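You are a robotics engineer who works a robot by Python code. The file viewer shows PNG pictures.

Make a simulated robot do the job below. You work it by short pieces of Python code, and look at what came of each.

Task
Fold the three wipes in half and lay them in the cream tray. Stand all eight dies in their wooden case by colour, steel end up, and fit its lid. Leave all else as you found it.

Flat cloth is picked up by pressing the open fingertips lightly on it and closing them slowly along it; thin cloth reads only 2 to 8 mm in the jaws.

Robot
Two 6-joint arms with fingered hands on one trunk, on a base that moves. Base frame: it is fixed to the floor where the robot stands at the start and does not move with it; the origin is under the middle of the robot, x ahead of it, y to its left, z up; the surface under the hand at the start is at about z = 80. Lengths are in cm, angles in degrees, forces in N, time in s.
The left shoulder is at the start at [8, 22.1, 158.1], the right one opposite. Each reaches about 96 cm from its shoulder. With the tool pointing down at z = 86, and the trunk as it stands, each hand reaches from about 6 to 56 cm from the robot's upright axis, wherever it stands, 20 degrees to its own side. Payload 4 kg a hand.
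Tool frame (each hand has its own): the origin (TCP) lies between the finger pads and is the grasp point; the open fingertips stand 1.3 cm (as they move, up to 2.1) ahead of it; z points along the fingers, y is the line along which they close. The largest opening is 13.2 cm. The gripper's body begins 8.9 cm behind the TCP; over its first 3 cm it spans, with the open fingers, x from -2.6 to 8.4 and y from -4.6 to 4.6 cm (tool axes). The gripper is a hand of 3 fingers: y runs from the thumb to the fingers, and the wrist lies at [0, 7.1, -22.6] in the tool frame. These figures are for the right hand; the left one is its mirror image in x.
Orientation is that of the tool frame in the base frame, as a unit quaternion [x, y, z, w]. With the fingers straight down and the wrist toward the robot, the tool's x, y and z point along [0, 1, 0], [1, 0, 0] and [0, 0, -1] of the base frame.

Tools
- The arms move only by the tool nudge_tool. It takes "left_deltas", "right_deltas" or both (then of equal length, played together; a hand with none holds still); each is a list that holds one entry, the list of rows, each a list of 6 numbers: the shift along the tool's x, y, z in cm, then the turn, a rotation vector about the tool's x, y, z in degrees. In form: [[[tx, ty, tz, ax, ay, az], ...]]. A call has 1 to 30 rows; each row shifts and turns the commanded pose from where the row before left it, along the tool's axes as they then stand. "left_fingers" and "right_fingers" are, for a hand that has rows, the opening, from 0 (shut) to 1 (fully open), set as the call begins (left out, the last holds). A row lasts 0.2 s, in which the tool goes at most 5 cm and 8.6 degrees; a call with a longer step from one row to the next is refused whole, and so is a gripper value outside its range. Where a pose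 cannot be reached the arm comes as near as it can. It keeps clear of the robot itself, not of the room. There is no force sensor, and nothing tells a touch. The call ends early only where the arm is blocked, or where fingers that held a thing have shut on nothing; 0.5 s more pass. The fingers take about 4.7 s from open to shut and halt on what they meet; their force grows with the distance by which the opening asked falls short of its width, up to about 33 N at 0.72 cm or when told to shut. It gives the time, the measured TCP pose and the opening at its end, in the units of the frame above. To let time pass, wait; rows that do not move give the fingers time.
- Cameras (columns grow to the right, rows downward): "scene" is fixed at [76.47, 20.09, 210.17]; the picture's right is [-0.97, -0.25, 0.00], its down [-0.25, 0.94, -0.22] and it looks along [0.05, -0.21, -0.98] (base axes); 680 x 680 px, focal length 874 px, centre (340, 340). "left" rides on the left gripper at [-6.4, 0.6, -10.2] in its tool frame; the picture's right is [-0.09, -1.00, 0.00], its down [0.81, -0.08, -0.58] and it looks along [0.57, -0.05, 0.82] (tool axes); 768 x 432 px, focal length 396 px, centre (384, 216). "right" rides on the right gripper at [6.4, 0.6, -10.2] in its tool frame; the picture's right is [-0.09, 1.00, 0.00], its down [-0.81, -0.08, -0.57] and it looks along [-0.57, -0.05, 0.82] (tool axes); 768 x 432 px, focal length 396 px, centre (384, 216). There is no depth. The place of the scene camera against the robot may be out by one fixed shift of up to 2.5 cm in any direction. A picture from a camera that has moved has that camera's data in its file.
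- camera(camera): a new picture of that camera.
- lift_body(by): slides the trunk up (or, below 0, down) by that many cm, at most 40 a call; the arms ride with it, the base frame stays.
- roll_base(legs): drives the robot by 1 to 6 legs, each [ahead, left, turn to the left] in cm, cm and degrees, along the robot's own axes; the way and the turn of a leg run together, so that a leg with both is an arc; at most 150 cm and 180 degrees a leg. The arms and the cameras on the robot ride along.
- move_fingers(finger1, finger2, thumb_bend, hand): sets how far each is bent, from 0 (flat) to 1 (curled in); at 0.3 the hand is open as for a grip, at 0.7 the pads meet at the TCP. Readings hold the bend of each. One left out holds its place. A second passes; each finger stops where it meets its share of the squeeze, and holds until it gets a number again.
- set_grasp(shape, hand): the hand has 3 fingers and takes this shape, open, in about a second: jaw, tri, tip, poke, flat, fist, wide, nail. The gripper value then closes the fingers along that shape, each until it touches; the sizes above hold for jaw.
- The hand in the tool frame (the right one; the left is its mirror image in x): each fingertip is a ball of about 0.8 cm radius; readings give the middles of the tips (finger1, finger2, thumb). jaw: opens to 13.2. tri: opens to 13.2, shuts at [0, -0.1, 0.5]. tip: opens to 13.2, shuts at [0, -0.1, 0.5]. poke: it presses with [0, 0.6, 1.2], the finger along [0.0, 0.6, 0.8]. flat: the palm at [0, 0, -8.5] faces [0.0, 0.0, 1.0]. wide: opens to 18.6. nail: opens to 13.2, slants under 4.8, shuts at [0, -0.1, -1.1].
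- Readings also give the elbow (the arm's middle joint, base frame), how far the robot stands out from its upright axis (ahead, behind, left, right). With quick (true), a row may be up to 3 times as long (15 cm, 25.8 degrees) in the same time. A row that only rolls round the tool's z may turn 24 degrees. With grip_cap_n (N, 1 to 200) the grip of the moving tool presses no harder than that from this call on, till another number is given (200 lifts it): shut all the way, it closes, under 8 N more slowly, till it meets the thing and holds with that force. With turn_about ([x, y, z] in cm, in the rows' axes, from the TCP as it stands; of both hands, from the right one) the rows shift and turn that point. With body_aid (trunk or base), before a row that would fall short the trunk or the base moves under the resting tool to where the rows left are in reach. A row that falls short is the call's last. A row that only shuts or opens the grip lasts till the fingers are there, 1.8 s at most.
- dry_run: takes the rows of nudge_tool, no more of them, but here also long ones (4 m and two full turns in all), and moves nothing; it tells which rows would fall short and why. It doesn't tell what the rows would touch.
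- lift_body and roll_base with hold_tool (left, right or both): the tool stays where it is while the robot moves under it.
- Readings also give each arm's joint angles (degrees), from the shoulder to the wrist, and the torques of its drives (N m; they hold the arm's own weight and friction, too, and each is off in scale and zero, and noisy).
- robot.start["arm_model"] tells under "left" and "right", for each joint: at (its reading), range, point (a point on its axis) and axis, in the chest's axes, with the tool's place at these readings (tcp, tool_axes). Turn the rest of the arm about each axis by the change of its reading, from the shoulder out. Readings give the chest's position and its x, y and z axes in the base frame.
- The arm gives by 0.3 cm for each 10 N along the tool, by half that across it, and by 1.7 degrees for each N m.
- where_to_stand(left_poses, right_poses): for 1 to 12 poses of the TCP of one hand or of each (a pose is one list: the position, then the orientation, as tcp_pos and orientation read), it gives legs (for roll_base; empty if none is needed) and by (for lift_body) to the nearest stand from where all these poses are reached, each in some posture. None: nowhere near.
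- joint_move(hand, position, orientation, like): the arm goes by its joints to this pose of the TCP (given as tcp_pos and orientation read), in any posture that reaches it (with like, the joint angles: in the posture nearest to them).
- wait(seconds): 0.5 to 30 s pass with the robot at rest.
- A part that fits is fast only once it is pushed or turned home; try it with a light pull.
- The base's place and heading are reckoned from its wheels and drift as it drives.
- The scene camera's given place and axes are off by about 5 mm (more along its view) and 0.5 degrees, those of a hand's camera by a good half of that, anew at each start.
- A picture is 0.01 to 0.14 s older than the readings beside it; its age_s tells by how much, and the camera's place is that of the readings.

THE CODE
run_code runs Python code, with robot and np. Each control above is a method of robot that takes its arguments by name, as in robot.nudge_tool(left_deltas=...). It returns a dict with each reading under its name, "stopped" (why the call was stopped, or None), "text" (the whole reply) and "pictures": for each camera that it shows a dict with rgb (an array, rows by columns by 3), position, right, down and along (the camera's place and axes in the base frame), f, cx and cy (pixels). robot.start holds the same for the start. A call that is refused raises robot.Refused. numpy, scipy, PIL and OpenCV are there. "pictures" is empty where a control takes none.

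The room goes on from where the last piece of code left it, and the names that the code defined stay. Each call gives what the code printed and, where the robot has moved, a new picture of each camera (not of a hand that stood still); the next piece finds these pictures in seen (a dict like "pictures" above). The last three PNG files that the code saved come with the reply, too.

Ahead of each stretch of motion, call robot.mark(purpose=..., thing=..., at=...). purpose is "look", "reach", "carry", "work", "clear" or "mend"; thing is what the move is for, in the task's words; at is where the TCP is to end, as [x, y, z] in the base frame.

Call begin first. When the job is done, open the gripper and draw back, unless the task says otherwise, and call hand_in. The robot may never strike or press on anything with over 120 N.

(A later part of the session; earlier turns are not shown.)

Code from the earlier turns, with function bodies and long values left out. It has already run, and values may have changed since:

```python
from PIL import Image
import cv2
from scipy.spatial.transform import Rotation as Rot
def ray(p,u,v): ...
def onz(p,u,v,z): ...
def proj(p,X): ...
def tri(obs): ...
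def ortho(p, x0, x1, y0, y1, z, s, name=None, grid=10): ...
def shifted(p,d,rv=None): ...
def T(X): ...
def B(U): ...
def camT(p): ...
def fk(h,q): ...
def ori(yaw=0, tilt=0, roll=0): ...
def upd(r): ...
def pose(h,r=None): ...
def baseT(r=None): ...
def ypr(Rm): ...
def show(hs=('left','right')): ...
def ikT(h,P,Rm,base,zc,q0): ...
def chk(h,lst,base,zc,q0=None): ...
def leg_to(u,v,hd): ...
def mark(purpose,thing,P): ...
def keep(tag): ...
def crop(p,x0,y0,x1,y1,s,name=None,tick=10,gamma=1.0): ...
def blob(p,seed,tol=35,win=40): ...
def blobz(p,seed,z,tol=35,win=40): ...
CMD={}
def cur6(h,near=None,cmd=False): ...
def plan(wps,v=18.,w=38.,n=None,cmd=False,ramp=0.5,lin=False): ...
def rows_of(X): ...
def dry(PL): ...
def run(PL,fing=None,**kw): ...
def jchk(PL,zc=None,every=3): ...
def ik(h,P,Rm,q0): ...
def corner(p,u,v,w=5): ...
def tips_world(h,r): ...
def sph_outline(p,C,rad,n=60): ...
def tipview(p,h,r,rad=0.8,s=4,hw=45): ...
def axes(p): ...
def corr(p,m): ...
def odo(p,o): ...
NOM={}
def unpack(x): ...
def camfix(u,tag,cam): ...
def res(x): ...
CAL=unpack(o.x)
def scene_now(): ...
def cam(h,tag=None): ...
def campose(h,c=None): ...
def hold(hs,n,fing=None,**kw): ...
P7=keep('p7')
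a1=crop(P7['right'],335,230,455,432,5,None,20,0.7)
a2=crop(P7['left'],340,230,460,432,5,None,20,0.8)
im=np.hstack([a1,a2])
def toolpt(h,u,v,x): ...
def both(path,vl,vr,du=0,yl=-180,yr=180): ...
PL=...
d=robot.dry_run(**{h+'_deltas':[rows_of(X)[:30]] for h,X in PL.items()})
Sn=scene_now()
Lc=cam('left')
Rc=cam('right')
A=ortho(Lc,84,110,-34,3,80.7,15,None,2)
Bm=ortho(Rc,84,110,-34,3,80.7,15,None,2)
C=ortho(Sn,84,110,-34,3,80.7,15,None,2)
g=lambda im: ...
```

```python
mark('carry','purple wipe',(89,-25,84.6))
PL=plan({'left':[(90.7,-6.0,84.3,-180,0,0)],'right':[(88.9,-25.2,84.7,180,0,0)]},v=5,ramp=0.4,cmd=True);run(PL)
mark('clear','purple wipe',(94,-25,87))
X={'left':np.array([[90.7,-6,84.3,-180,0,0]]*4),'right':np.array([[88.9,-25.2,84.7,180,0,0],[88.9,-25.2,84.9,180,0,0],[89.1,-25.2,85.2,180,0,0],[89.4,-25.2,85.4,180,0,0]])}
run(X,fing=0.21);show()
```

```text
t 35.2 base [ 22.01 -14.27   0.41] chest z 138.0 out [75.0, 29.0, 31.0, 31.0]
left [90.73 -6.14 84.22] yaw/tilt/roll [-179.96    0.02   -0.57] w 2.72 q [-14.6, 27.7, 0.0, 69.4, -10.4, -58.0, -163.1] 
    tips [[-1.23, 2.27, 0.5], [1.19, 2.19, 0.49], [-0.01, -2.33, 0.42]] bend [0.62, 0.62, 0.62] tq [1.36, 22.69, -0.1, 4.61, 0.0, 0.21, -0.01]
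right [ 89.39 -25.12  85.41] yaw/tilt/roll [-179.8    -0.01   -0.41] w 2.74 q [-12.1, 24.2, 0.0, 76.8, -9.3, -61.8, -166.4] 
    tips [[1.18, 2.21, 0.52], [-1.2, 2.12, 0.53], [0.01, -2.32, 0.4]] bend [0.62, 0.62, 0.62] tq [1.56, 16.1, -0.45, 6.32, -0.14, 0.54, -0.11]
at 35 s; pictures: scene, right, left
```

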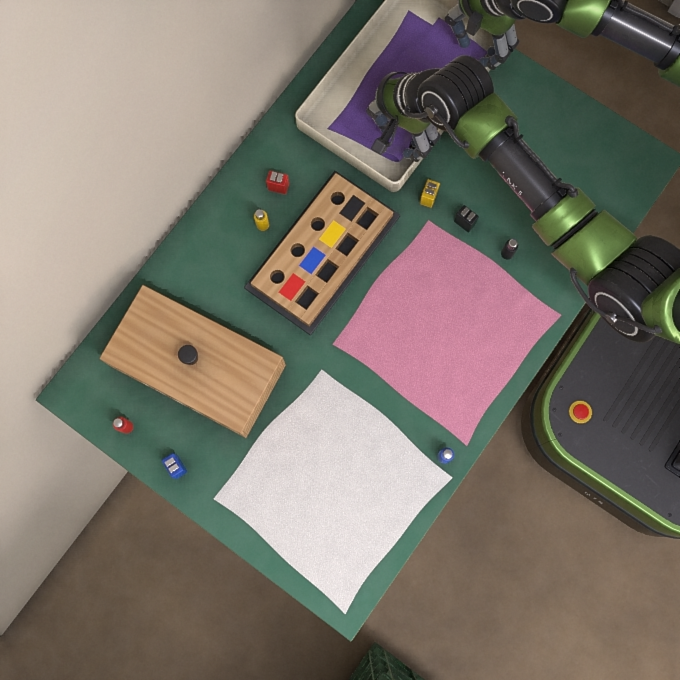

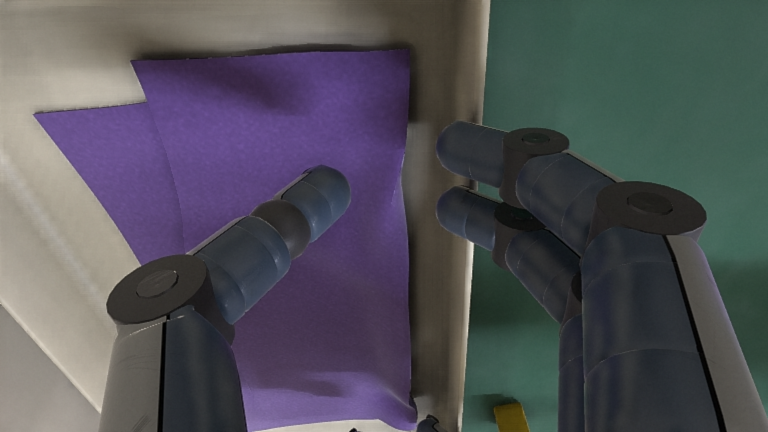

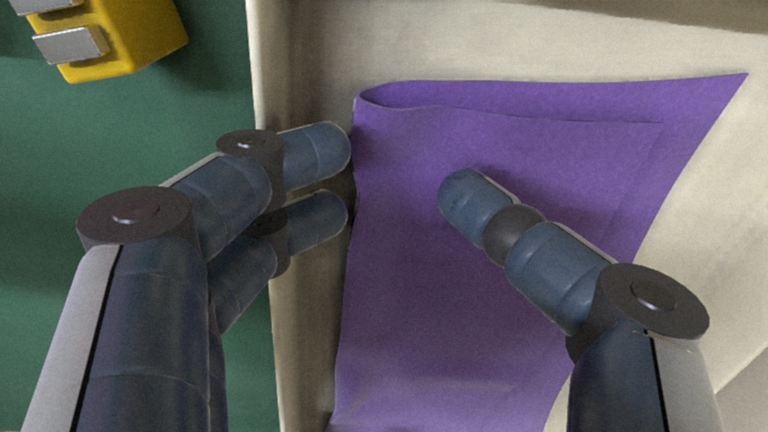

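```python
P9=keep('p9');Sn=scene_now();Lc=cam('left');Rc=cam('right')
g=lambda im,e=0.7:(255*(im/255.)**e).astype(np.uint8)
def trayview(z=80.7):
    Sn=scene_now();Lc=cam('left');Rc=cam('right')
    A=ortho(Lc,84,110,-34,3,z,15,None,2);Bm=ortho(Rc,84,110,-34,3,z,15,None,2);C=ortho(Sn,84,110,-34,3,z,15,None,2)
    Image.fromarray(np.vstack([np.hstack([A,g(Bm)]),np.hstack([g(C),C*0])])).save('a.png')
trayview()
print('right top',onz(Rc,131,61,80.9),'bottom',onz(Rc,33,114,80.7),'fold',onz(Rc,409,50,80.9))
print('left top',onz(Lc,663,123,80.9),'bottom',onz(Lc,749,73,80.7),'fold',onz(Lc,355,97,81.2))
print(tri([(Lc,749,73),(Sn,328.5,128)]),tri([(Rc,33,114),(Sn,409,12)]), tri([(Rc,33,114),(Sn,409,12)]))
```

```text
right top [ 98.59 -28.87  80.9 ] bottom [103.48 -27.24  80.7 ] fold [ 88.55 -28.35  80.9 ]
left top [100.09  -4.26  80.9 ] bottom [102.18  -2.39  80.7 ] fold [89.34 -4.3  81.2 ]
(array([102.05,  -2.39,  80.87]), [0.026987863210243386, 0.026987863210248556]) (array([103.37, -27.16,  80.61]), [0.16483914460514185, 0.1648391446051219]) (array([103.37, -27.16,  80.61]), [0.16483914460514185, 0.1648391446051219])
at 35 s; pictures: a.png
```

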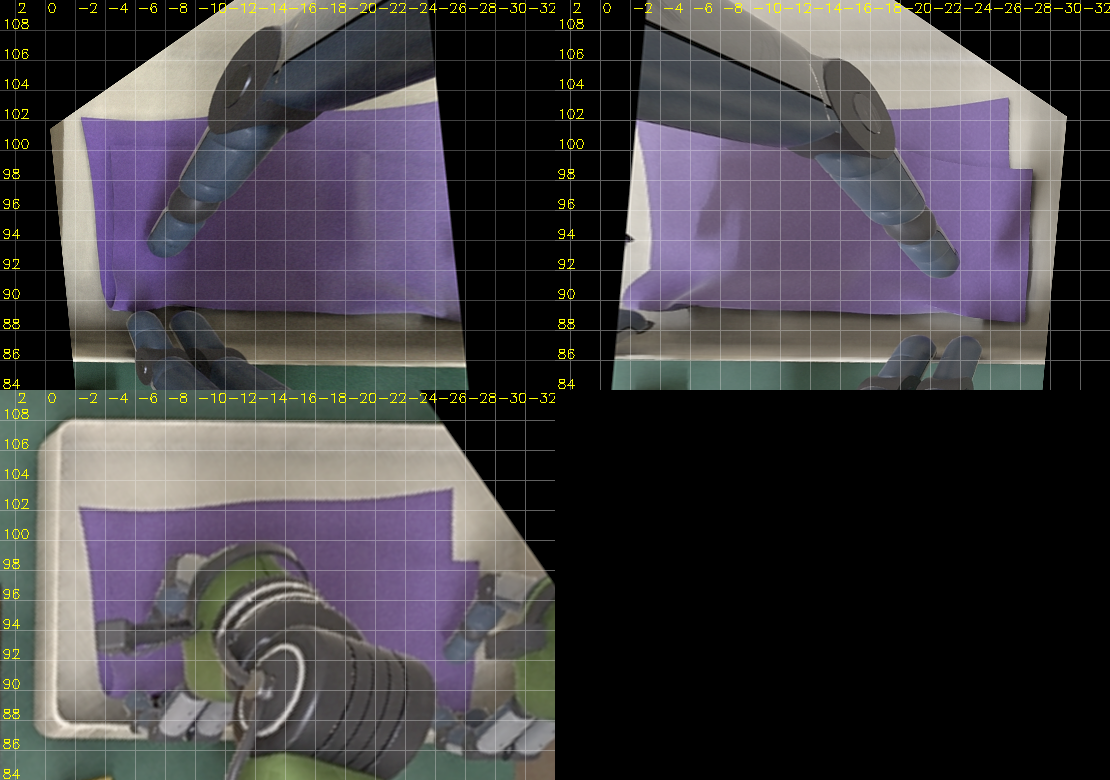

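```python
mark('reach','purple wipe',(95.3,-25.5,82.15))
PL=plan({'left':[(95,-7.2,84.3,-180,-1,0.4),(96.8,-7.6,83,-180,-1,0.4),(96.8,-7.6,82.15,-180,-1,0.4)],'right':[(93.7,-25.4,85,180,-1,0.4),(95.3,-25.6,83,180,-1,0.4),(95.3,-25.6,82.15,180,-1,0.4)]},v=6,ramp=0.6,cmd=True);run(PL);show()
for h in('left','right'):print(campose(h)[0])
```

```text
t 37.9 base [ 22.01 -14.27   0.41] chest z 138.0 out [82.0, 29.0, 31.0, 30.0]
left [96.88 -7.74 82.11] yaw/tilt/roll [179.88  -1.08   0.05] w 2.74 q [-14.7, 43.6, 0.0, 38.5, -12.9, -44.6, -159.5] 
    tips [[-1.23, 2.27, 0.5], [1.19, 2.19, 0.49], [-0.01, -2.33, 0.42]] bend [0.62, 0.62, 0.62] tq [1.61, 26.53, 0.1, 4.4, -0.08, 0.08, -0.03]
right [ 95.32 -25.48  82.22] yaw/tilt/roll [-179.8    -1.08    0.05] w 2.8 q [-10.3, 36.2, 0.0, 52.2, -8.4, -50.0, -166.4] 
    tips [[1.18, 2.21, 0.52], [-1.19, 2.22, 0.54], [0.01, -2.32, 0.4]] bend [0.62, 0.61, 0.61] tq [1.09, 18.71, -0.91, 6.27, -0.18, 0.45, -0.06]
[90.72 -6.16 84.25]
[ 89.45 -25.22  85.34]
at 38 s; pictures: scene, right, left
```

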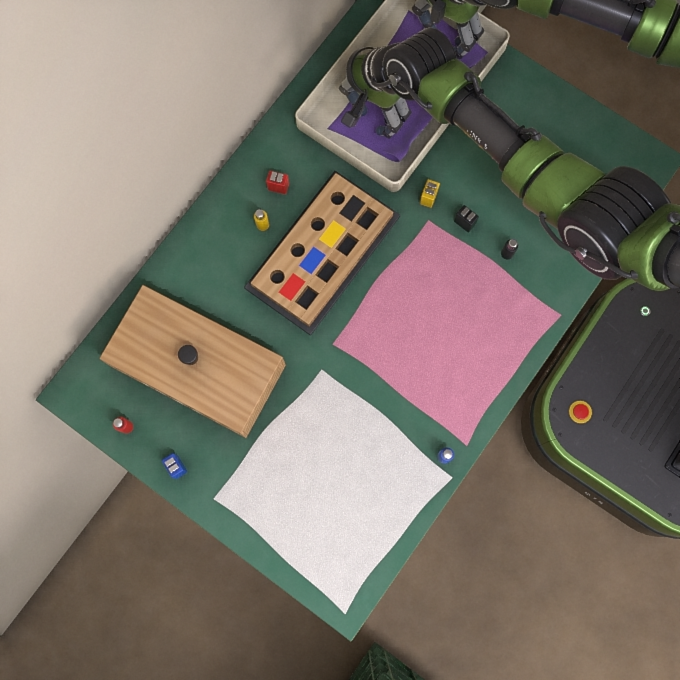

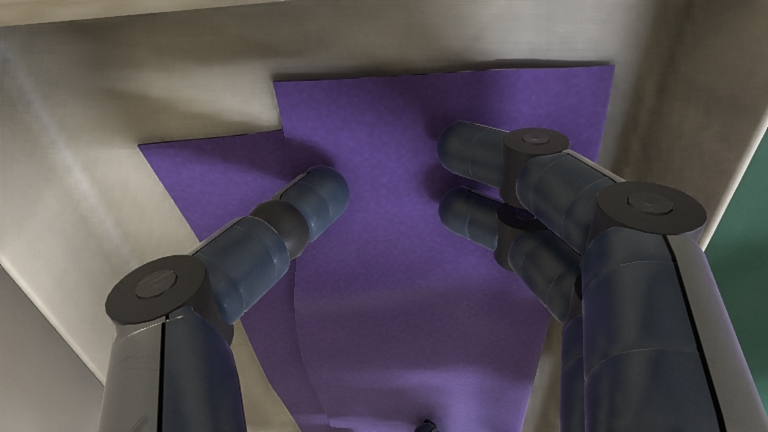

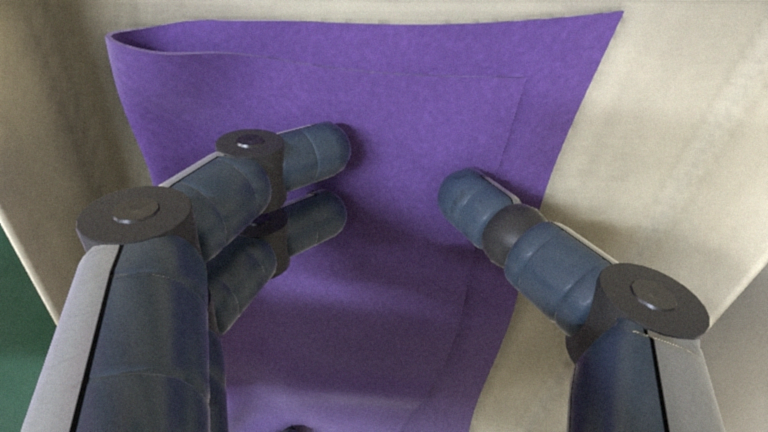

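```python
P10=keep('p10');Lc=cam('left');Rc=cam('right');L9=cam('left','p9');R9=cam('right','p9')
for h in('left','right'):print(campose(h)[0],ypr(campose(h)[1]))
print('R top',tri([(R9,131,61),(Rc,273,81)]),'bot',tri([(R9,33,114),(Rc,137,145)]),'fold',tri([(R9,409,50),(Rc,614,65)]))
print('L top',tri([(L9,663,123),(Lc,525,76)]),'bot',tri([(L9,749,73),(Lc,624,11)]))
a1=crop(Rc,250,60,530,260,3,None,20,0.55);a2=crop(Lc,280,60,560,260,3,None,20,0.8)
Image.fromarray(np.vstack([a1,a2])).save('a.png')
```

```text
[96.87 -7.75 82.11] [179.96  -1.08   0.05]
[ 95.37 -25.58  82.13] [-179.73   -1.14    0.21]
R top (array([ 98.56, -28.9 ,  80.94]), [0.028576314767586344, 0.02857631476759211]) bot (array([103.49, -27.25,  80.67]), [0.02168242594109954, 0.021682425941076045]) fold (array([ 88.53, -28.32,  80.61]), [0.03080969705261292, 0.030809697052604144])
L top (array([100.16,  -4.25,  80.81]), [0.033067309478715834, 0.033067309478715515]) bot (array([102.24,  -2.42,  80.63]), [0.012344884593781774, 0.012344884593776683])
at 38 s; pictures: a.png
```

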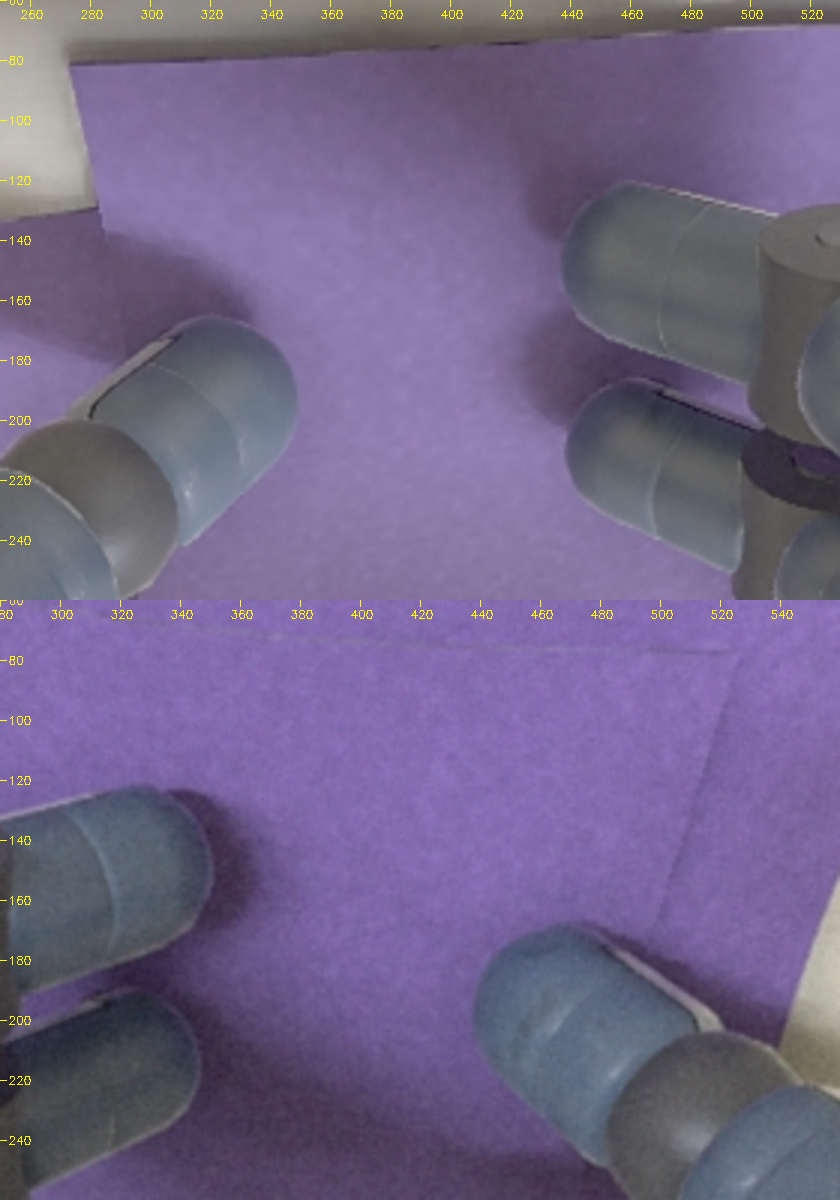

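```python
mark('work','purple wipe',(100,-24,82.05))
PL=plan({'left':[(96.85,-7.55,82.06,-180,-1,0.4),(97.6,-6.9,82.06,-180,-1,0.4)],'right':[(95.35,-25.58,82.06,180,-1,0.4),(97.0,-25.05,82.06,180,-1,0.4)]},v=2.5,ramp=0.4,cmd=True);run(PL);show()
```

```text
t 39.7 base [ 22.01 -14.27   0.41] chest z 138.0 out [82.0, 29.0, 31.0, 30.0]
left [97.64 -6.97 82.12] yaw/tilt/roll [179.88  -0.99  -0.01] w 2.64 q [-13.9, 45.6, 0.0, 34.7, -12.5, -42.7, -160.2] 
    tips [[-1.23, 2.27, 0.5], [1.19, 2.19, 0.49], [-0.01, -2.33, 0.42]] bend [0.62, 0.62, 0.62] tq [2.18, 27.18, 0.01, 3.77, -0.21, 0.13, -0.06]
right [ 96.96 -24.97  82.16] yaw/tilt/roll [-179.8    -1.08    0.05] w 2.66 q [-10.5, 40.6, 0.0, 44.1, -9.1, -46.5, -165.4] 
    tips [[1.18, 2.21, 0.52], [-1.19, 2.22, 0.54], [-0.05, -2.13, 0.31]] bend [0.62, 0.61, 0.62] tq [1.27, 18.92, -0.98, 6.02, -0.2, 0.51, -0.13]
at 40 s; pictures: scene, right, left
```

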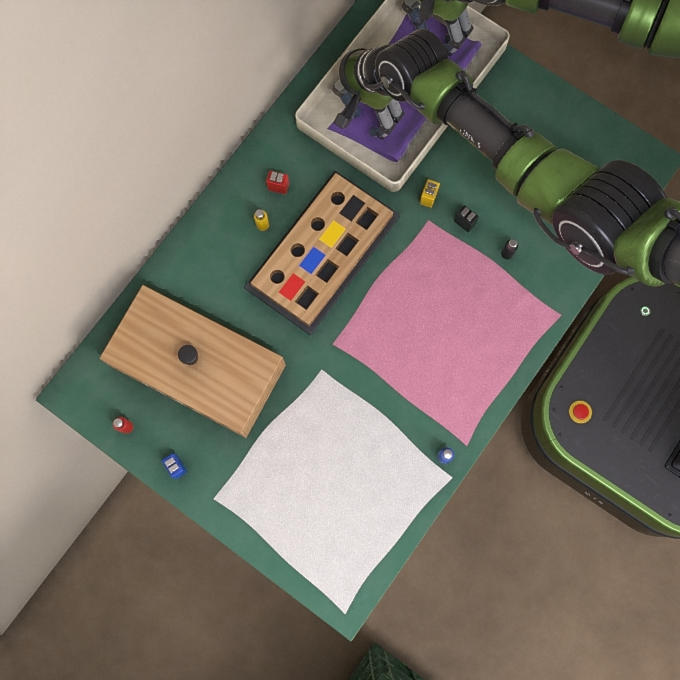

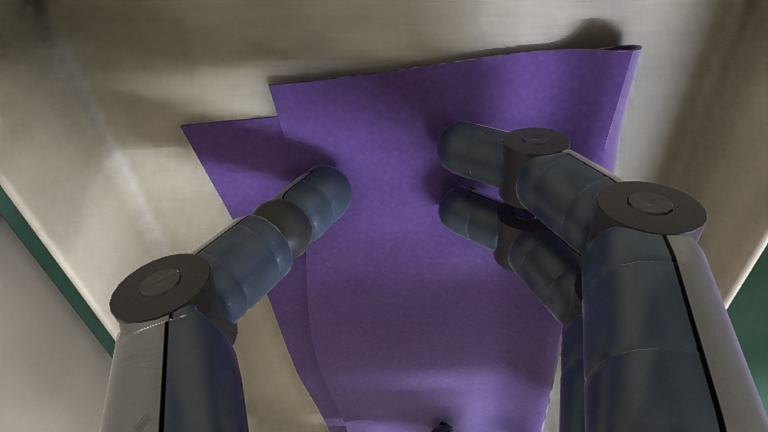

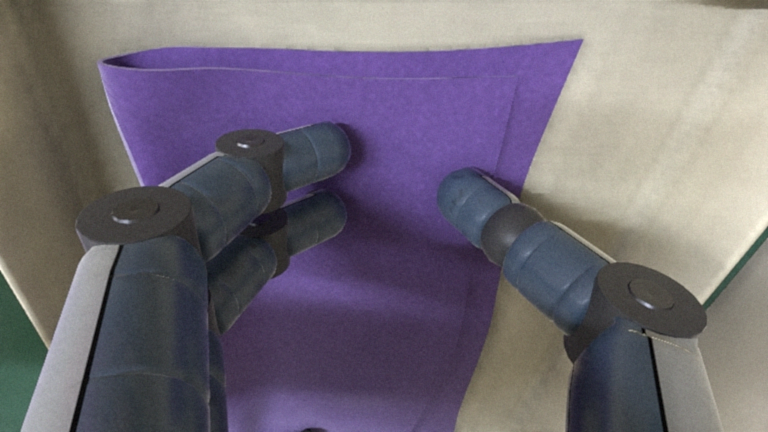

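```python
P11=keep('p11');Lc=cam('left');Rc=cam('right')
dr=onz(Rc,180,126,80.67)-onz(Rc,269,85,80.9);dl=onz(Lc,585,39,80.63)-onz(Lc,519,75,80.83);print(dr,dl,onz(Rc,180,126,80.67),onz(Lc,585,39,80.63))
PL=plan({'left':[(97.6+dl[0]+0.1,-6.9+dl[1],82.06,-180,-1,0.4)],'right':[(97.0+dr[0],-25.05+dr[1],82.07,180,-1,0.4)]},v=2.5,ramp=0.4,cmd=True);jchk(PL);run(PL);show()
```

```text
[ 3.15  1.05 -0.23] [ 1.53  1.04 -0.2 ] [103.48 -27.27  80.67] [102.31  -2.42  80.63]
left max err 0.00 min [ -14.   46.    0.   20.  -14.  -43. -160.] max [ -13.   53.    0.   34.  -13.  -36. -159.] step [0. 1. 0. 3. 0. 1. 0.]
right max err 0.02 min [ -10.   40.    0.   12.  -13.  -47. -166.] max [ -10.   57.    0.   45.   -9.  -31. -160.] step [0. 3. 0. 7. 1. 3. 1.]
t 42.1 base [ 22.01 -14.27   0.41] chest z 138.0 out [84.0, 29.0, 31.0, 30.0]
left [99.42 -6.03 82.09] yaw/tilt/roll [179.88  -0.99  -0.01] w 2.7 q [-12.7, 55.5, 0.0, 15.2, -14.3, -32.9, -158.3] 
    tips [[-1.23, 2.27, 0.5], [1.19, 2.19, 0.49], [-0.01, -2.33, 0.42]] bend [0.62, 0.62, 0.62] tq [2.27, 27.97, -0.09, 3.15, -0.42, 0.25, -0.03]
right [ 99.94 -23.88  82.16] yaw/tilt/roll [-179.8    -1.08    0.05] w 2.78 q [-10.9, 56.3, 0.0, 13.6, -13.0, -32.0, -160.2] 
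    tips [[1.18, 2.21, 0.52], [-1.19, 2.22, 0.54], [0.04, -2.31, 0.43]] bend [0.62, 0.61, 0.62] tq [0.42, 21.89, -0.94, 4.96, -0.14, 0.58, -0.01]
at 42 s; pictures: scene, right, left
```

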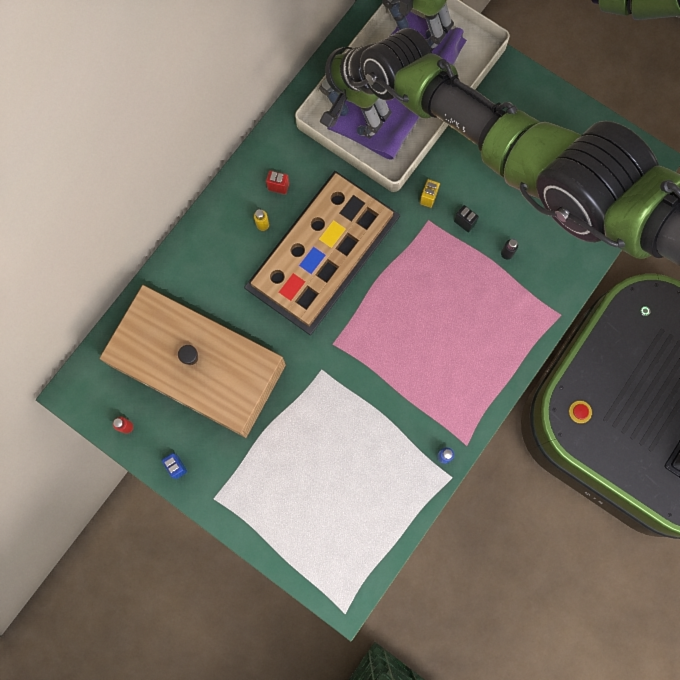

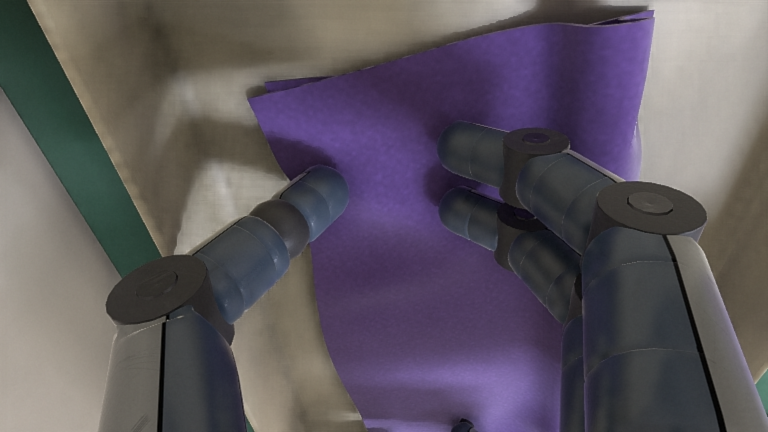

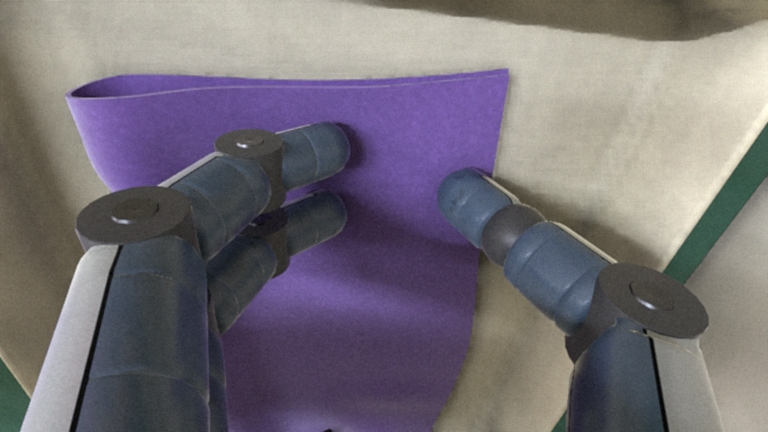

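```python
P12=keep('p12')
mark('clear','purple wipe',(96,-24,88))
PL=plan({'left':[(99.2,-6,85,-180,2,0),(92,-6,91,-180,4,0),(68.5,-5.7,91.5,-180,0,0)],'right':[(99.8,-24,85,180,2,0),(92,-24.2,91,180,4,0),(67.9,-24.6,91.5,180,0,0)]},v=16,ramp=0.7,cmd=True);jchk(PL);run(PL)
mark('reach','pink wipe',(68.5,23.1,81.4))
def drive(u,v,hd=0,**kw):
    b0=baseT();r=upd(robot.roll_base(legs=[leg_to(u,v,hd)],**kw));b1=baseT()
    Rz=Rot.from_euler('z',b1[2]-b0[2],degrees=True).as_matrix()
    for h in CMD:
        p,Rm=CMD[h];CMD[h]=(Rz@(p-[b0[0],b0[1],0])+[b1[0],b1[1],0],Rz@Rm)
    return r
drive(22,14.5,0.4);show()
```

```text
left max err 0.00 min [ -24.   -2.    0.   20.  -15.  -83. -164.] max [ -13.   53.    0.  122.  -11.  -36. -159.] step [ 1.  5.  0. 12.  1.  6.  1.]
right max err 0.02 min [ -21.   -4.    0.   12.  -13.  -82. -166.] max [ -10.   57.    0.  124.  -10.  -31. -160.] step [ 1.  5.  0. 13.  1.  7.  2.]
t 49.0 base [22.16 14.7  -0.09] chest z 138.02 out [53.0, 29.0, 32.0, 31.0]
left [68.79 23.39 91.45] yaw/tilt/roll [-179.96   -0.04   -0.25] w 2.78 q [-23.3, -1.9, 0.0, 121.6, -14.5, -82.1, -159.9] 
    tips [[-1.23, 2.27, 0.5], [1.19, 2.19, 0.49], [-0.01, -2.33, 0.42]] bend [0.62, 0.62, 0.61] tq [1.23, 9.34, 0.01, 4.36, 0.05, 0.19, 0.0]
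right [67.85  4.44 91.62] yaw/tilt/roll [-179.96   -0.07   -0.51] w 2.86 q [-21.2, -4.1, 0.0, 124.2, -14.0, -82.5, -161.7] 
    tips [[1.18, 2.21, 0.52], [-1.19, 2.22, 0.54], [0.04, -2.31, 0.43]] bend [0.62, 0.61, 0.61] tq [0.81, 6.28, -0.43, 5.64, -0.35, 0.39, -0.1]
at 49 s; pictures: scene, right, left
```

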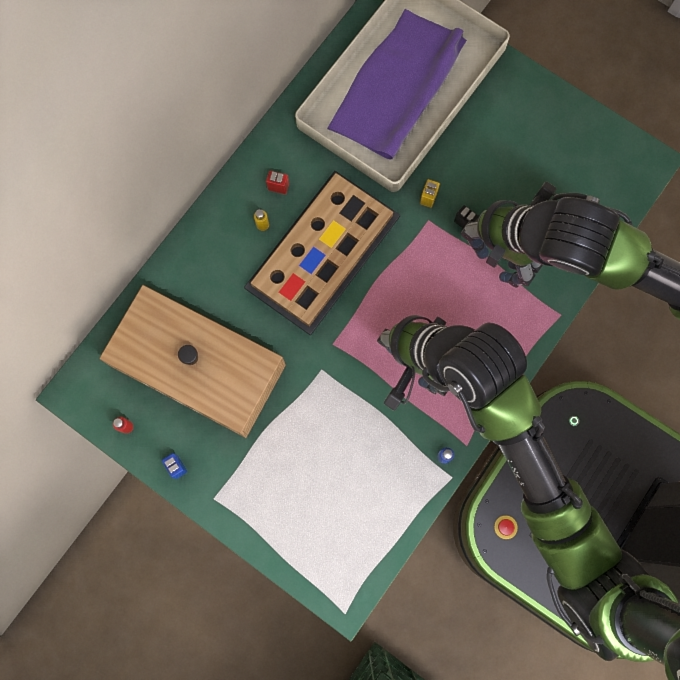

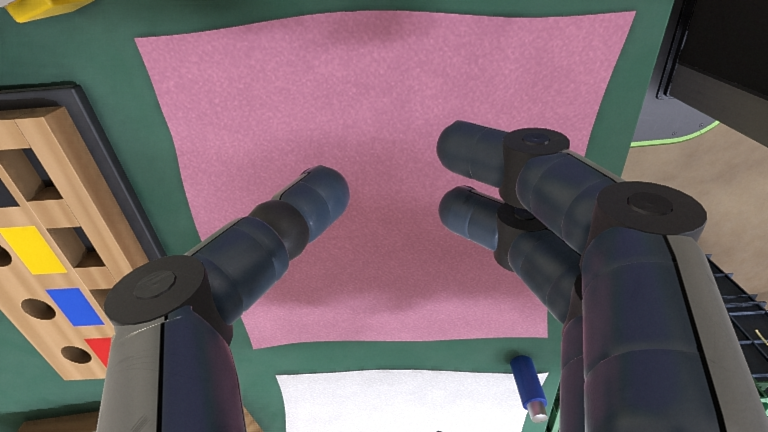

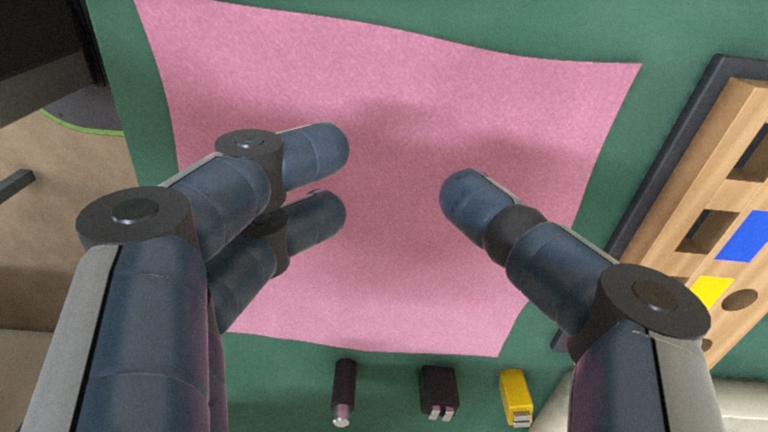

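```python
P13=keep('p13');Lc=cam('left');Rc=cam('right');ZT=80.27
print('FR',onz(Rc,134.5,39,ZT),onz(Lc,498,357,ZT),'NR',onz(Rc,636,11,ZT),'FL',onz(Lc,642,63.5,ZT),onz(Rc,253,349,ZT),'NL',onz(Rc,547,337,ZT))
print('white FR',onz(Rc,276,376,ZT),'NR',onz(Rc,549,372,ZT))
A=ortho(Lc,52,86,-4,32,ZT,15,None,2);Bm=ortho(Rc,52,86,-4,32,ZT,15,None,2)
Image.fromarray(np.hstack([A,Bm])).save('a.png')
ortho(scene_now(),84,110,-34,3,80.9,25,'b.png',2)
for h in('left','right'):print(campose(h)[0],ypr(campose(h)[1]),CMD[h][0],ypr(CMD[h][1]))
```

```text
FR [80.63  0.85 80.27] [80.68  0.86 80.27] NR [55.41  1.86 80.27] FL [81.54 25.63 80.27] [81.54 25.9  80.27] NL [56.26 26.68 80.27]
white FR [80.52 29.97 80.27] NR [55.37 31.75 80.27]
[68.78 23.37 91.46] [-179.99    0.05   -0.22] [68.73 22.87 91.5 ] [179.5  -0.   -0. ]
[67.9   4.33 91.54] [-179.82   -0.1    -0.44] [67.97  3.97 91.5 ] [179.5  -0.   -0. ]
at 49 s; pictures: a.png, b.png
```

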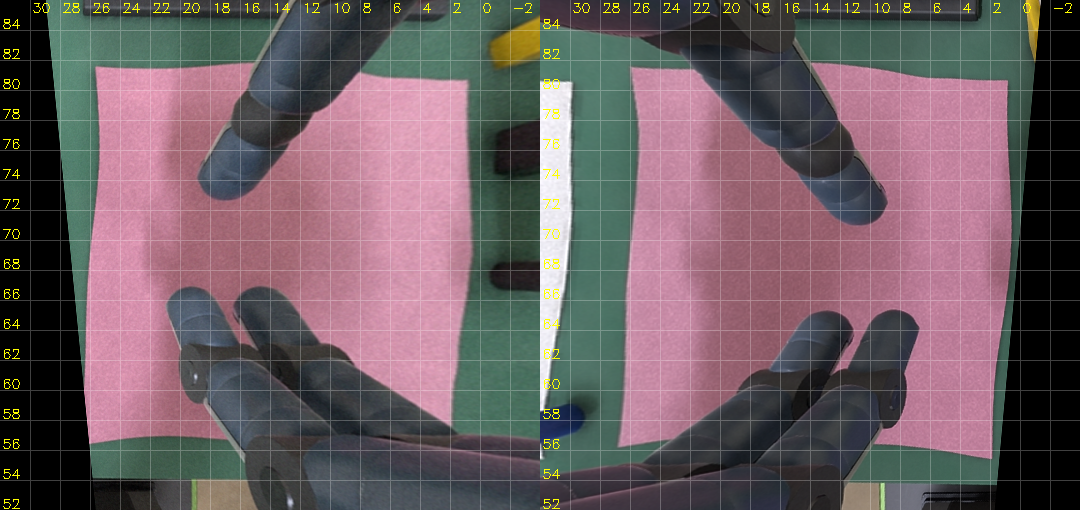

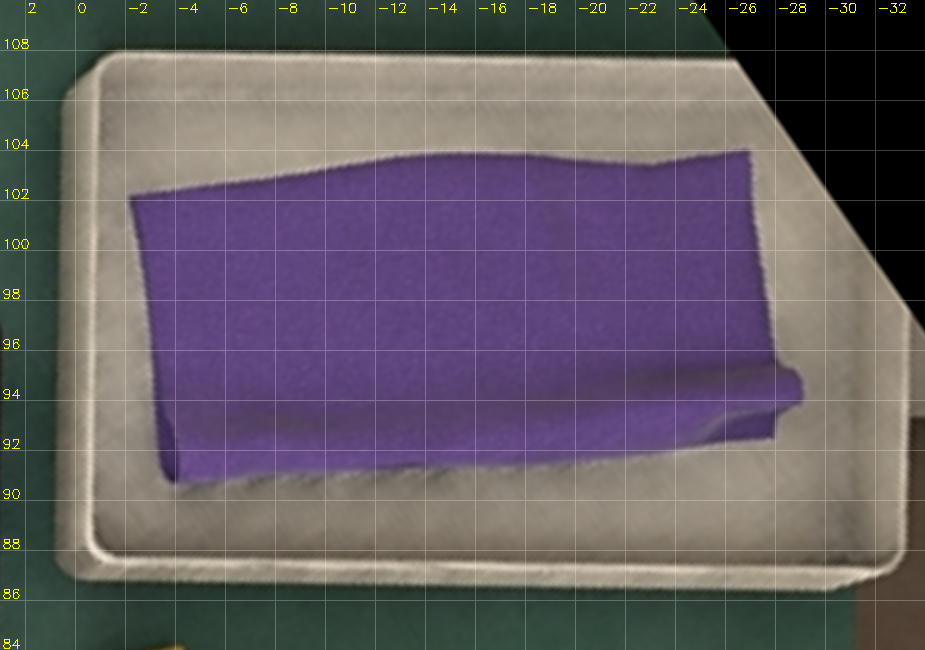

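```python
def resync(hs=('left','right')):
    for h in hs: CMD[h]=campose(h)
resync()
def pinch_wipe(name,L,R,yl=-180,yr=180):
    mark('reach',name,(L[0],L[1],81.38))
    PL=plan({'left':[(L[0],L[1],83,yl,-1,0),(L[0],L[1],81.38,yl,-1,0)],'right':[(R[0],R[1],83,yr,-1,0),(R[0],R[1],81.38,yr,-1,0)]},v=7,ramp=0.7,cmd=True);run(PL);show()
    mark('work',name,(L[0],L[1],97))
    hold(('left','right'),4,0.0);show()
pinch_wipe('pink wipe',(69.0,23.1),(68.3,3.9))
```

```text
t 51.6 base [22.16 14.7  -0.09] chest z 138.03 out [53.0, 29.0, 32.0, 31.0]
left [69.02 23.02 81.54] yaw/tilt/roll [-179.96   -0.83    0.02] w 2.8 q [-23.4, -4.7, 0.0, 107.6, -15.7, -66.7, -155.3] 
    tips [[-1.23, 2.27, 0.5], [1.19, 2.19, 0.49], [-0.01, -2.33, 0.42]] bend [0.62, 0.62, 0.61] tq [1.61, 6.0, 0.13, 3.79, 0.32, -0.04, -0.02]
right [68.24  3.88 81.55] yaw/tilt/roll [-179.96   -0.73   -0.05] w 2.9 q [-19.7, -7.5, 0.0, 110.3, -13.7, -65.8, -158.7] 
    tips [[1.18, 2.21, 0.52], [-1.19, 2.22, 0.54], [0.04, -2.31, 0.43]] bend [0.62, 0.62, 0.61] tq [0.91, 4.39, -0.8, 4.94, -0.2, 0.27, -0.1]
t 55.2 base [22.16 14.7  -0.09] chest z 138.02 out [52.0, 29.0, 32.0, 31.0]
left [68.98 23.05 81.4 ] yaw/tilt/roll [-179.96   -0.99   -0.01] w 0.26 q [-23.4, -4.8, 0.0, 107.5, -15.6, -66.6, -155.4] 
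    tips [[-1.16, 0.45, 0.27], [1.22, -0.25, 0.34], [0.03, -0.31, 0.04]] bend [0.72, 0.74, 0.8] tq [1.51, 9.03, 0.03, 4.43, -0.05, 0.21, -0.01]
right [68.26  3.89 81.49] yaw/tilt/roll [-179.95   -0.8    -0.14] w 0.14 q [-19.8, -7.5, 0.0, 110.3, -13.8, -65.9, -158.6] 
    tips [[1.2, -0.45, 0.04], [-1.15, -0.71, 0.11], [0.0, -0.75, -0.09]] bend [0.75, 0.76, 0.67] tq [0.91, 5.95, -0.93, 5.79, -0.3, 0.33, -0.12]
at 55 s; pictures: scene, right, left
```

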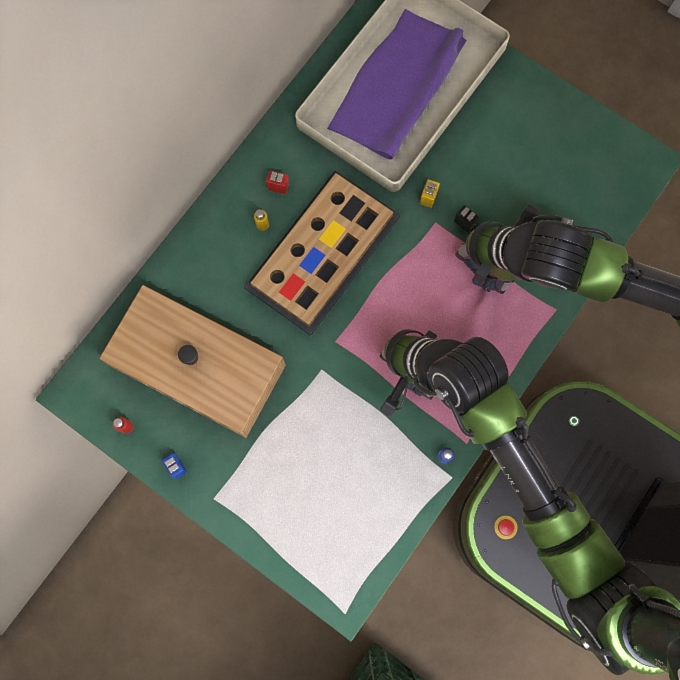

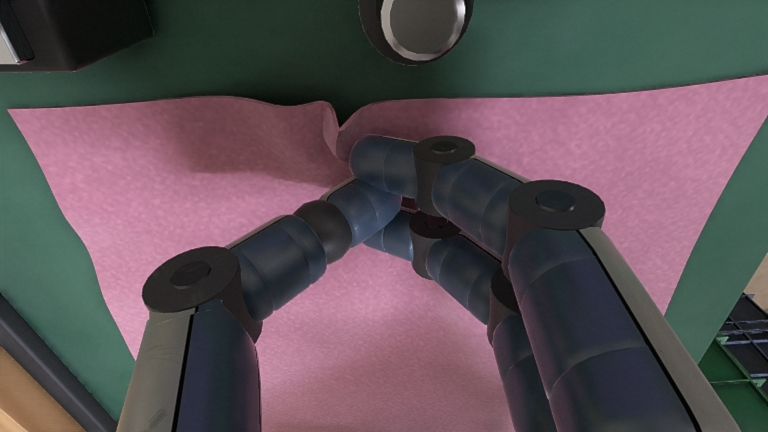

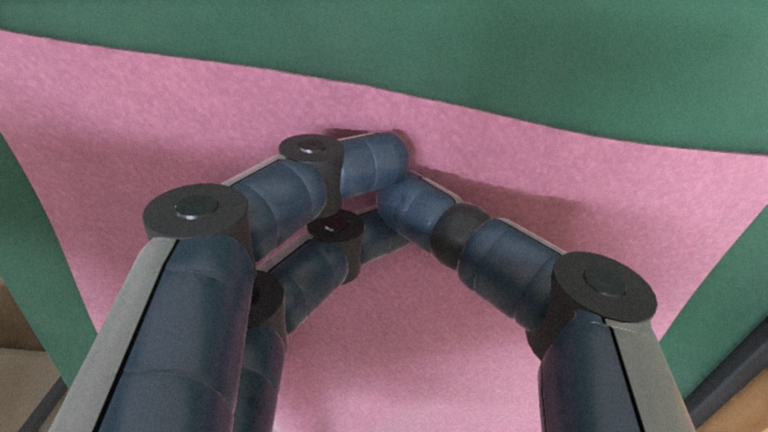

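```python
P14=keep('p14')
PL=plan({'left':[(69.0,23.1,84,-180,0,0)],'right':[(68.3,3.9,84,180,0,0)]},v=4,ramp=0.4,cmd=True);run(PL);show()
```

```text
t 57.0 base [22.16 14.7  -0.09] chest z 138.02 out [52.0, 29.0, 32.0, 31.0]
left [68.99 22.98 83.96] yaw/tilt/roll [-179.96   -0.22   -0.12] w 0.0 q [-23.6, -4.6, 0.0, 111.5, -15.6, -70.0, -156.2] 
    tips [[-1.21, 0.21, 0.41], [1.21, 0.17, 0.41], [0.04, -0.51, 0.23]] bend [0.72, 0.72, 0.71] tq [1.41, 9.47, 0.01, 4.37, -0.11, 0.17, -0.02]
right [68.23  3.91 84.06] yaw/tilt/roll [-179.96   -0.13   -0.19] w 0.11 q [-20.1, -7.3, 0.0, 114.3, -13.9, -69.4, -159.4] 
    tips [[1.21, -0.53, 0.08], [-1.15, -0.71, 0.11], [0.01, -0.6, -0.08]] bend [0.76, 0.76, 0.68] tq [0.77, 6.39, -0.53, 6.03, -0.38, 0.36, -0.11]
at 57 s; pictures: scene, right, left
```

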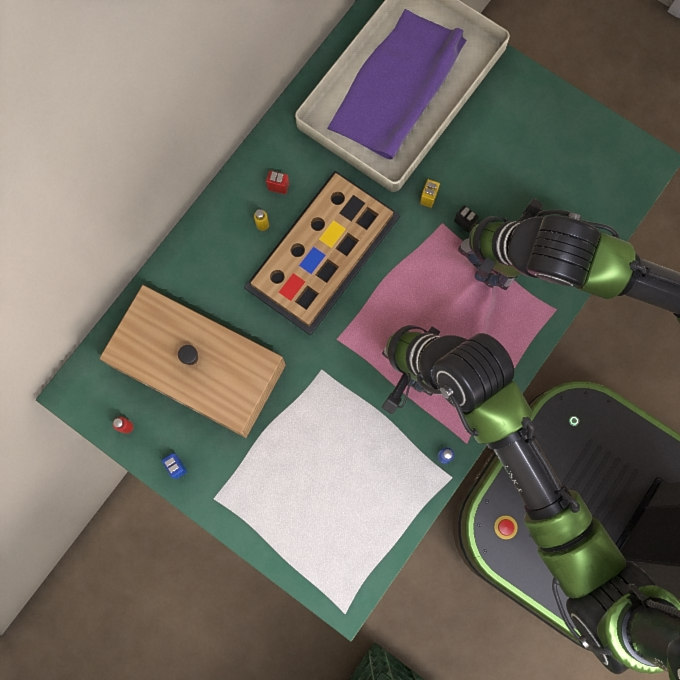

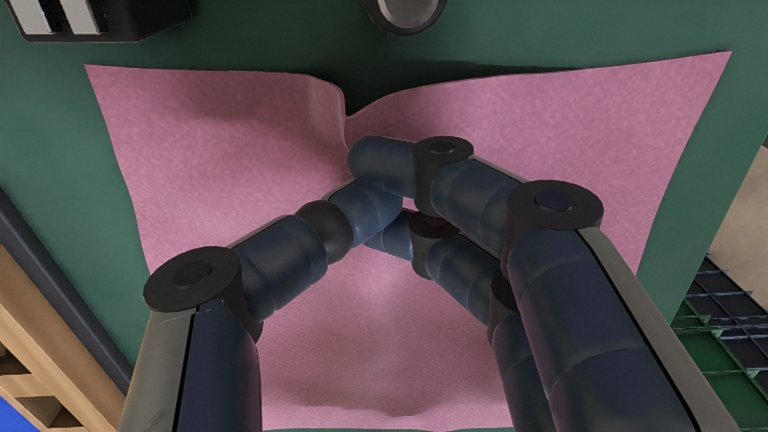

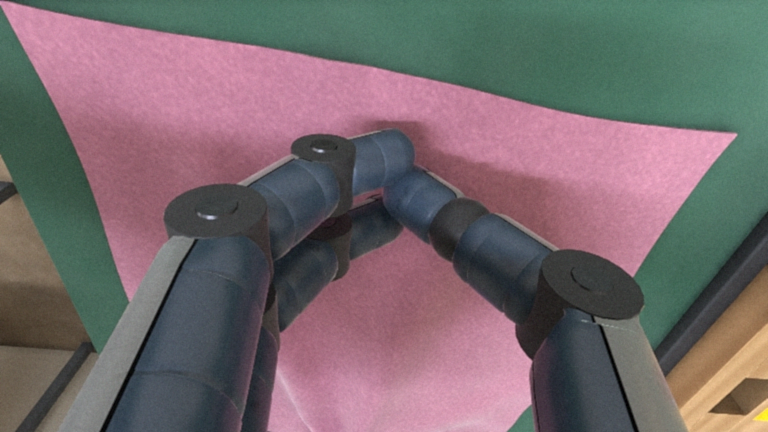

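```python
P15=keep('p15');Lc=cam('left');Rc=cam('right')
NL,FL=onz(Lc,0,1,ZT),onz(Lc,738,133,ZT);print(NL,FL,(NL+FL)/2,onz(Lc,390,70,ZT),'right',onz(Rc,84,65,ZT),onz(Rc,733,50,ZT))
um=(NL[0]+FL[0])/2+0.1;vm=onz(Lc,390,70,ZT)[1]-3.1;print(um,vm)
mark('mend','pink wipe',(um,vm,81.25))
X={'left':np.array([[69.0,23.1,84,-180,0,0]]*2+[[69+(um-69)*k,23.1+(vm-23.1)*k,84-z,-180,-k,0] for k,z in((.1,.05),(.3,.2),(.6,.5),(.9,.9),(1,1.4),(1,1.9),(1,2.3),(1,2.6),(1,2.75))])}
run(X,fing=0.36);show(['left'])
hold(('left',),6,0.0);show(['left'])
```

```text
[56.59 26.49 80.27] [81.5  24.68 80.27] [69.04 25.59 80.27] [68.67 25.64 80.27] right [78.59  0.01 80.27] [56.42  1.54 80.27]
69.14321166091497 22.536567485675995
t 60.3 base [22.16 14.7  -0.09] chest z 138.03 out [54.0, 29.0, 32.0, 31.0]
left [69.18 22.4  81.54] yaw/tilt/roll [-179.96   -0.57   -0.02] w 4.74 q [-24.2, -4.3, 0.0, 107.0, -16.3, -66.6, -154.5] 
    tips [[-1.19, 3.16, 0.5], [1.15, 3.18, 0.52], [0.0, -3.25, 0.44]] bend [0.56, 0.56, 0.56] tq [1.92, 5.26, 0.0, 2.48, -0.07, -0.25, -0.02]
t 64.0 base [22.16 14.7  -0.09] chest z 138.02 out [53.0, 29.0, 32.0, 31.0]
left [69.22 22.41 81.47] yaw/tilt/roll [179.88  -0.67   0.05] w 0.69 q [-24.2, -4.2, 0.0, 106.9, -16.1, -66.7, -154.6] 
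    tips [[-1.23, -0.09, -0.12], [1.11, -0.52, 0.2], [-0.01, -0.51, -0.26]] bend [0.75, 0.75, 0.67] tq [1.78, 5.86, 0.1, 2.91, -0.2, -0.29, -0.08]
at 64 s; pictures: scene, left
```

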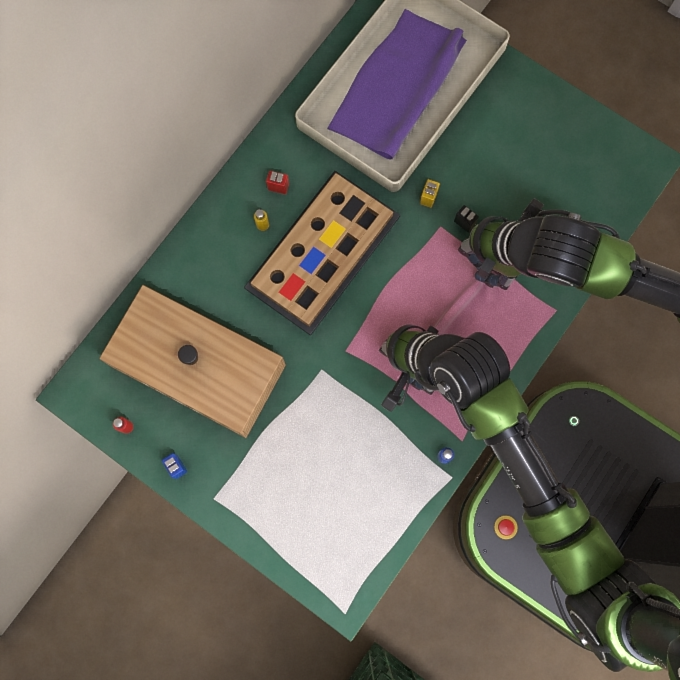

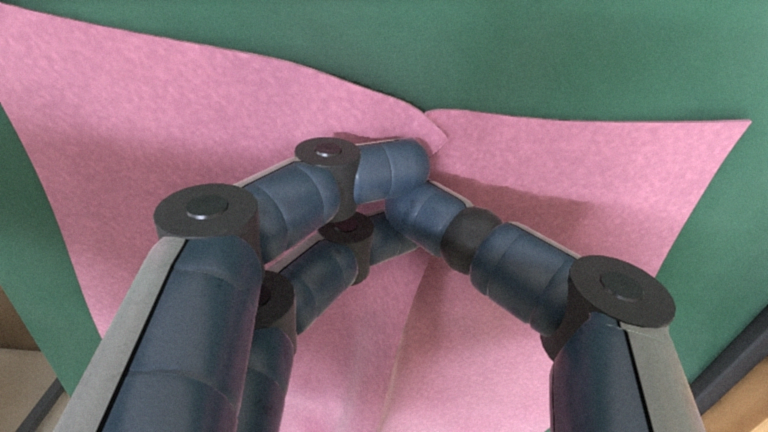

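```python
mark('work','pink wipe',(76,22.5,102))
PL=plan({'left':[(69.1,22.5,86,-180,0,0),(69,22.7,96,-180,0,0),(71,22.8,101,-180,0,0),(78,22.8,102.5,-180,2,0)],'right':[(68.3,3.9,86,180,0,0),(68.5,3.9,96,180,0,0),(71,3.9,101,180,0,0),(78,3.9,102.5,180,2,0)]},v=9,ramp=0.7,cmd=True)
jchk(PL);run(PL);show()
```

```text
left max err 0.00 min [ -24.   -5.    0.  107.  -16.  -99. -166.] max [ -19.   18.    0.  128.  -13.  -67. -154.] step [1. 2. 0. 2. 0. 3. 1.]
right max err 0.00 min [ -20.   -8.    0.  114.  -14.  -98. -169.] max [ -16.   17.    0.  130.  -11.  -69. -159.] step [1. 3. 0. 2. 0. 3. 1.]
t 68.6 base [22.16 14.7  -0.09] chest z 138.02 out [62.0, 29.0, 31.0, 31.0]
left [ 77.98  22.77 102.5 ] yaw/tilt/roll [179.89   2.04   0.12] w 0.66 q [-19.7, 18.0, 0.0, 116.8, -12.9, -94.2, -166.5] 
    tips [[-1.24, -0.15, -0.2], [1.11, -0.52, 0.2], [-0.01, -0.51, -0.26]] bend [0.75, 0.76, 0.67] tq [1.26, 16.6, -0.09, 3.82, -0.02, 0.36, 0.0]
right [ 77.92   3.87 102.54] yaw/tilt/roll [-179.96    1.72    0.06] w 0.35 q [-15.6, 16.8, 0.0, 118.8, -10.5, -94.7, -168.9] 
    tips [[1.14, 0.47, 0.48], [-1.2, 0.6, 0.6], [0.05, -1.49, 0.41]] bend [0.71, 0.71, 0.66] tq [0.25, 11.96, -0.92, 5.4, -0.21, 0.6, -0.04]
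at 69 s; pictures: scene, right, left
```

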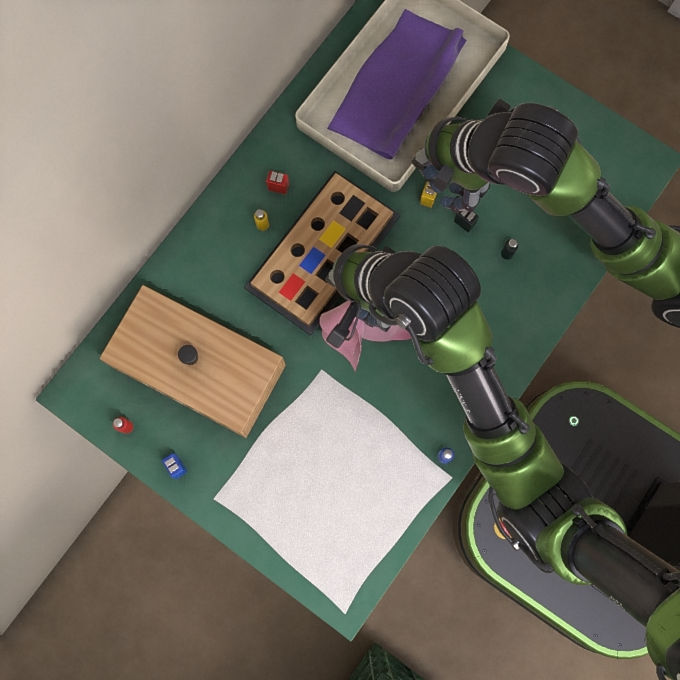

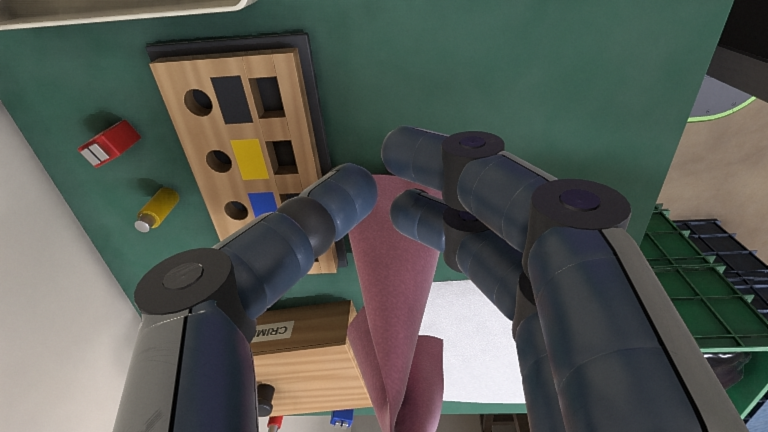

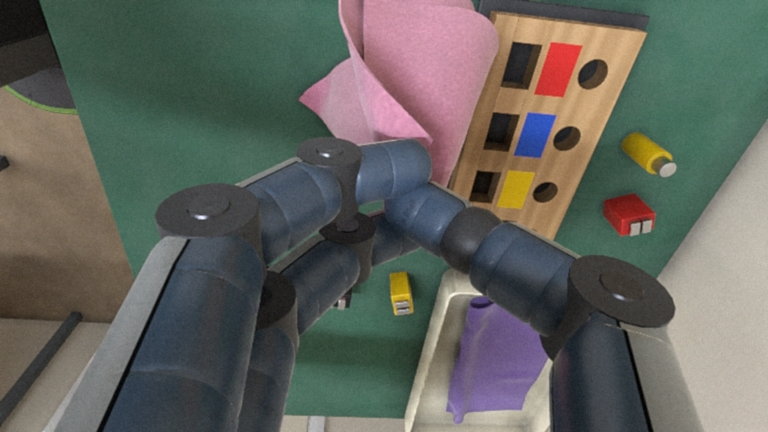

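```python
P16=keep('p16');Lc=cam('left');Rc=cam('right');Sn=scene_now()
crop(Rc,320,150,480,432,4,'a.png',20,0.55)
crop(Lc,280,0,520,200,4,'b.png',20,0.9)
crop(Sn,300,270,430,390,8,'c.png',10,0.7)
print(onz(Rc,385,175,ZT),onz(Rc,440,190,ZT),onz(Lc,299,98,ZT),onz(Sn,410,337,ZT),tri([(Lc,299,98),(Sn,410,337)]),tri([(Rc,443,340),(Sn,356,371)]))
```

```text
[79.85 15.58 80.27] [74.71 17.62 80.27] [71.97 17.78 80.27] [72.15 18.29 80.27] (array([72.13, 18.48, 81.81]), [0.1781280322290103, 0.17812803222901855]) (array([75.13, 28.69, 89.11]), [0.16241833793427904, 0.16241833793424393])
at 69 s; pictures: a.png, b.png, c.png
```

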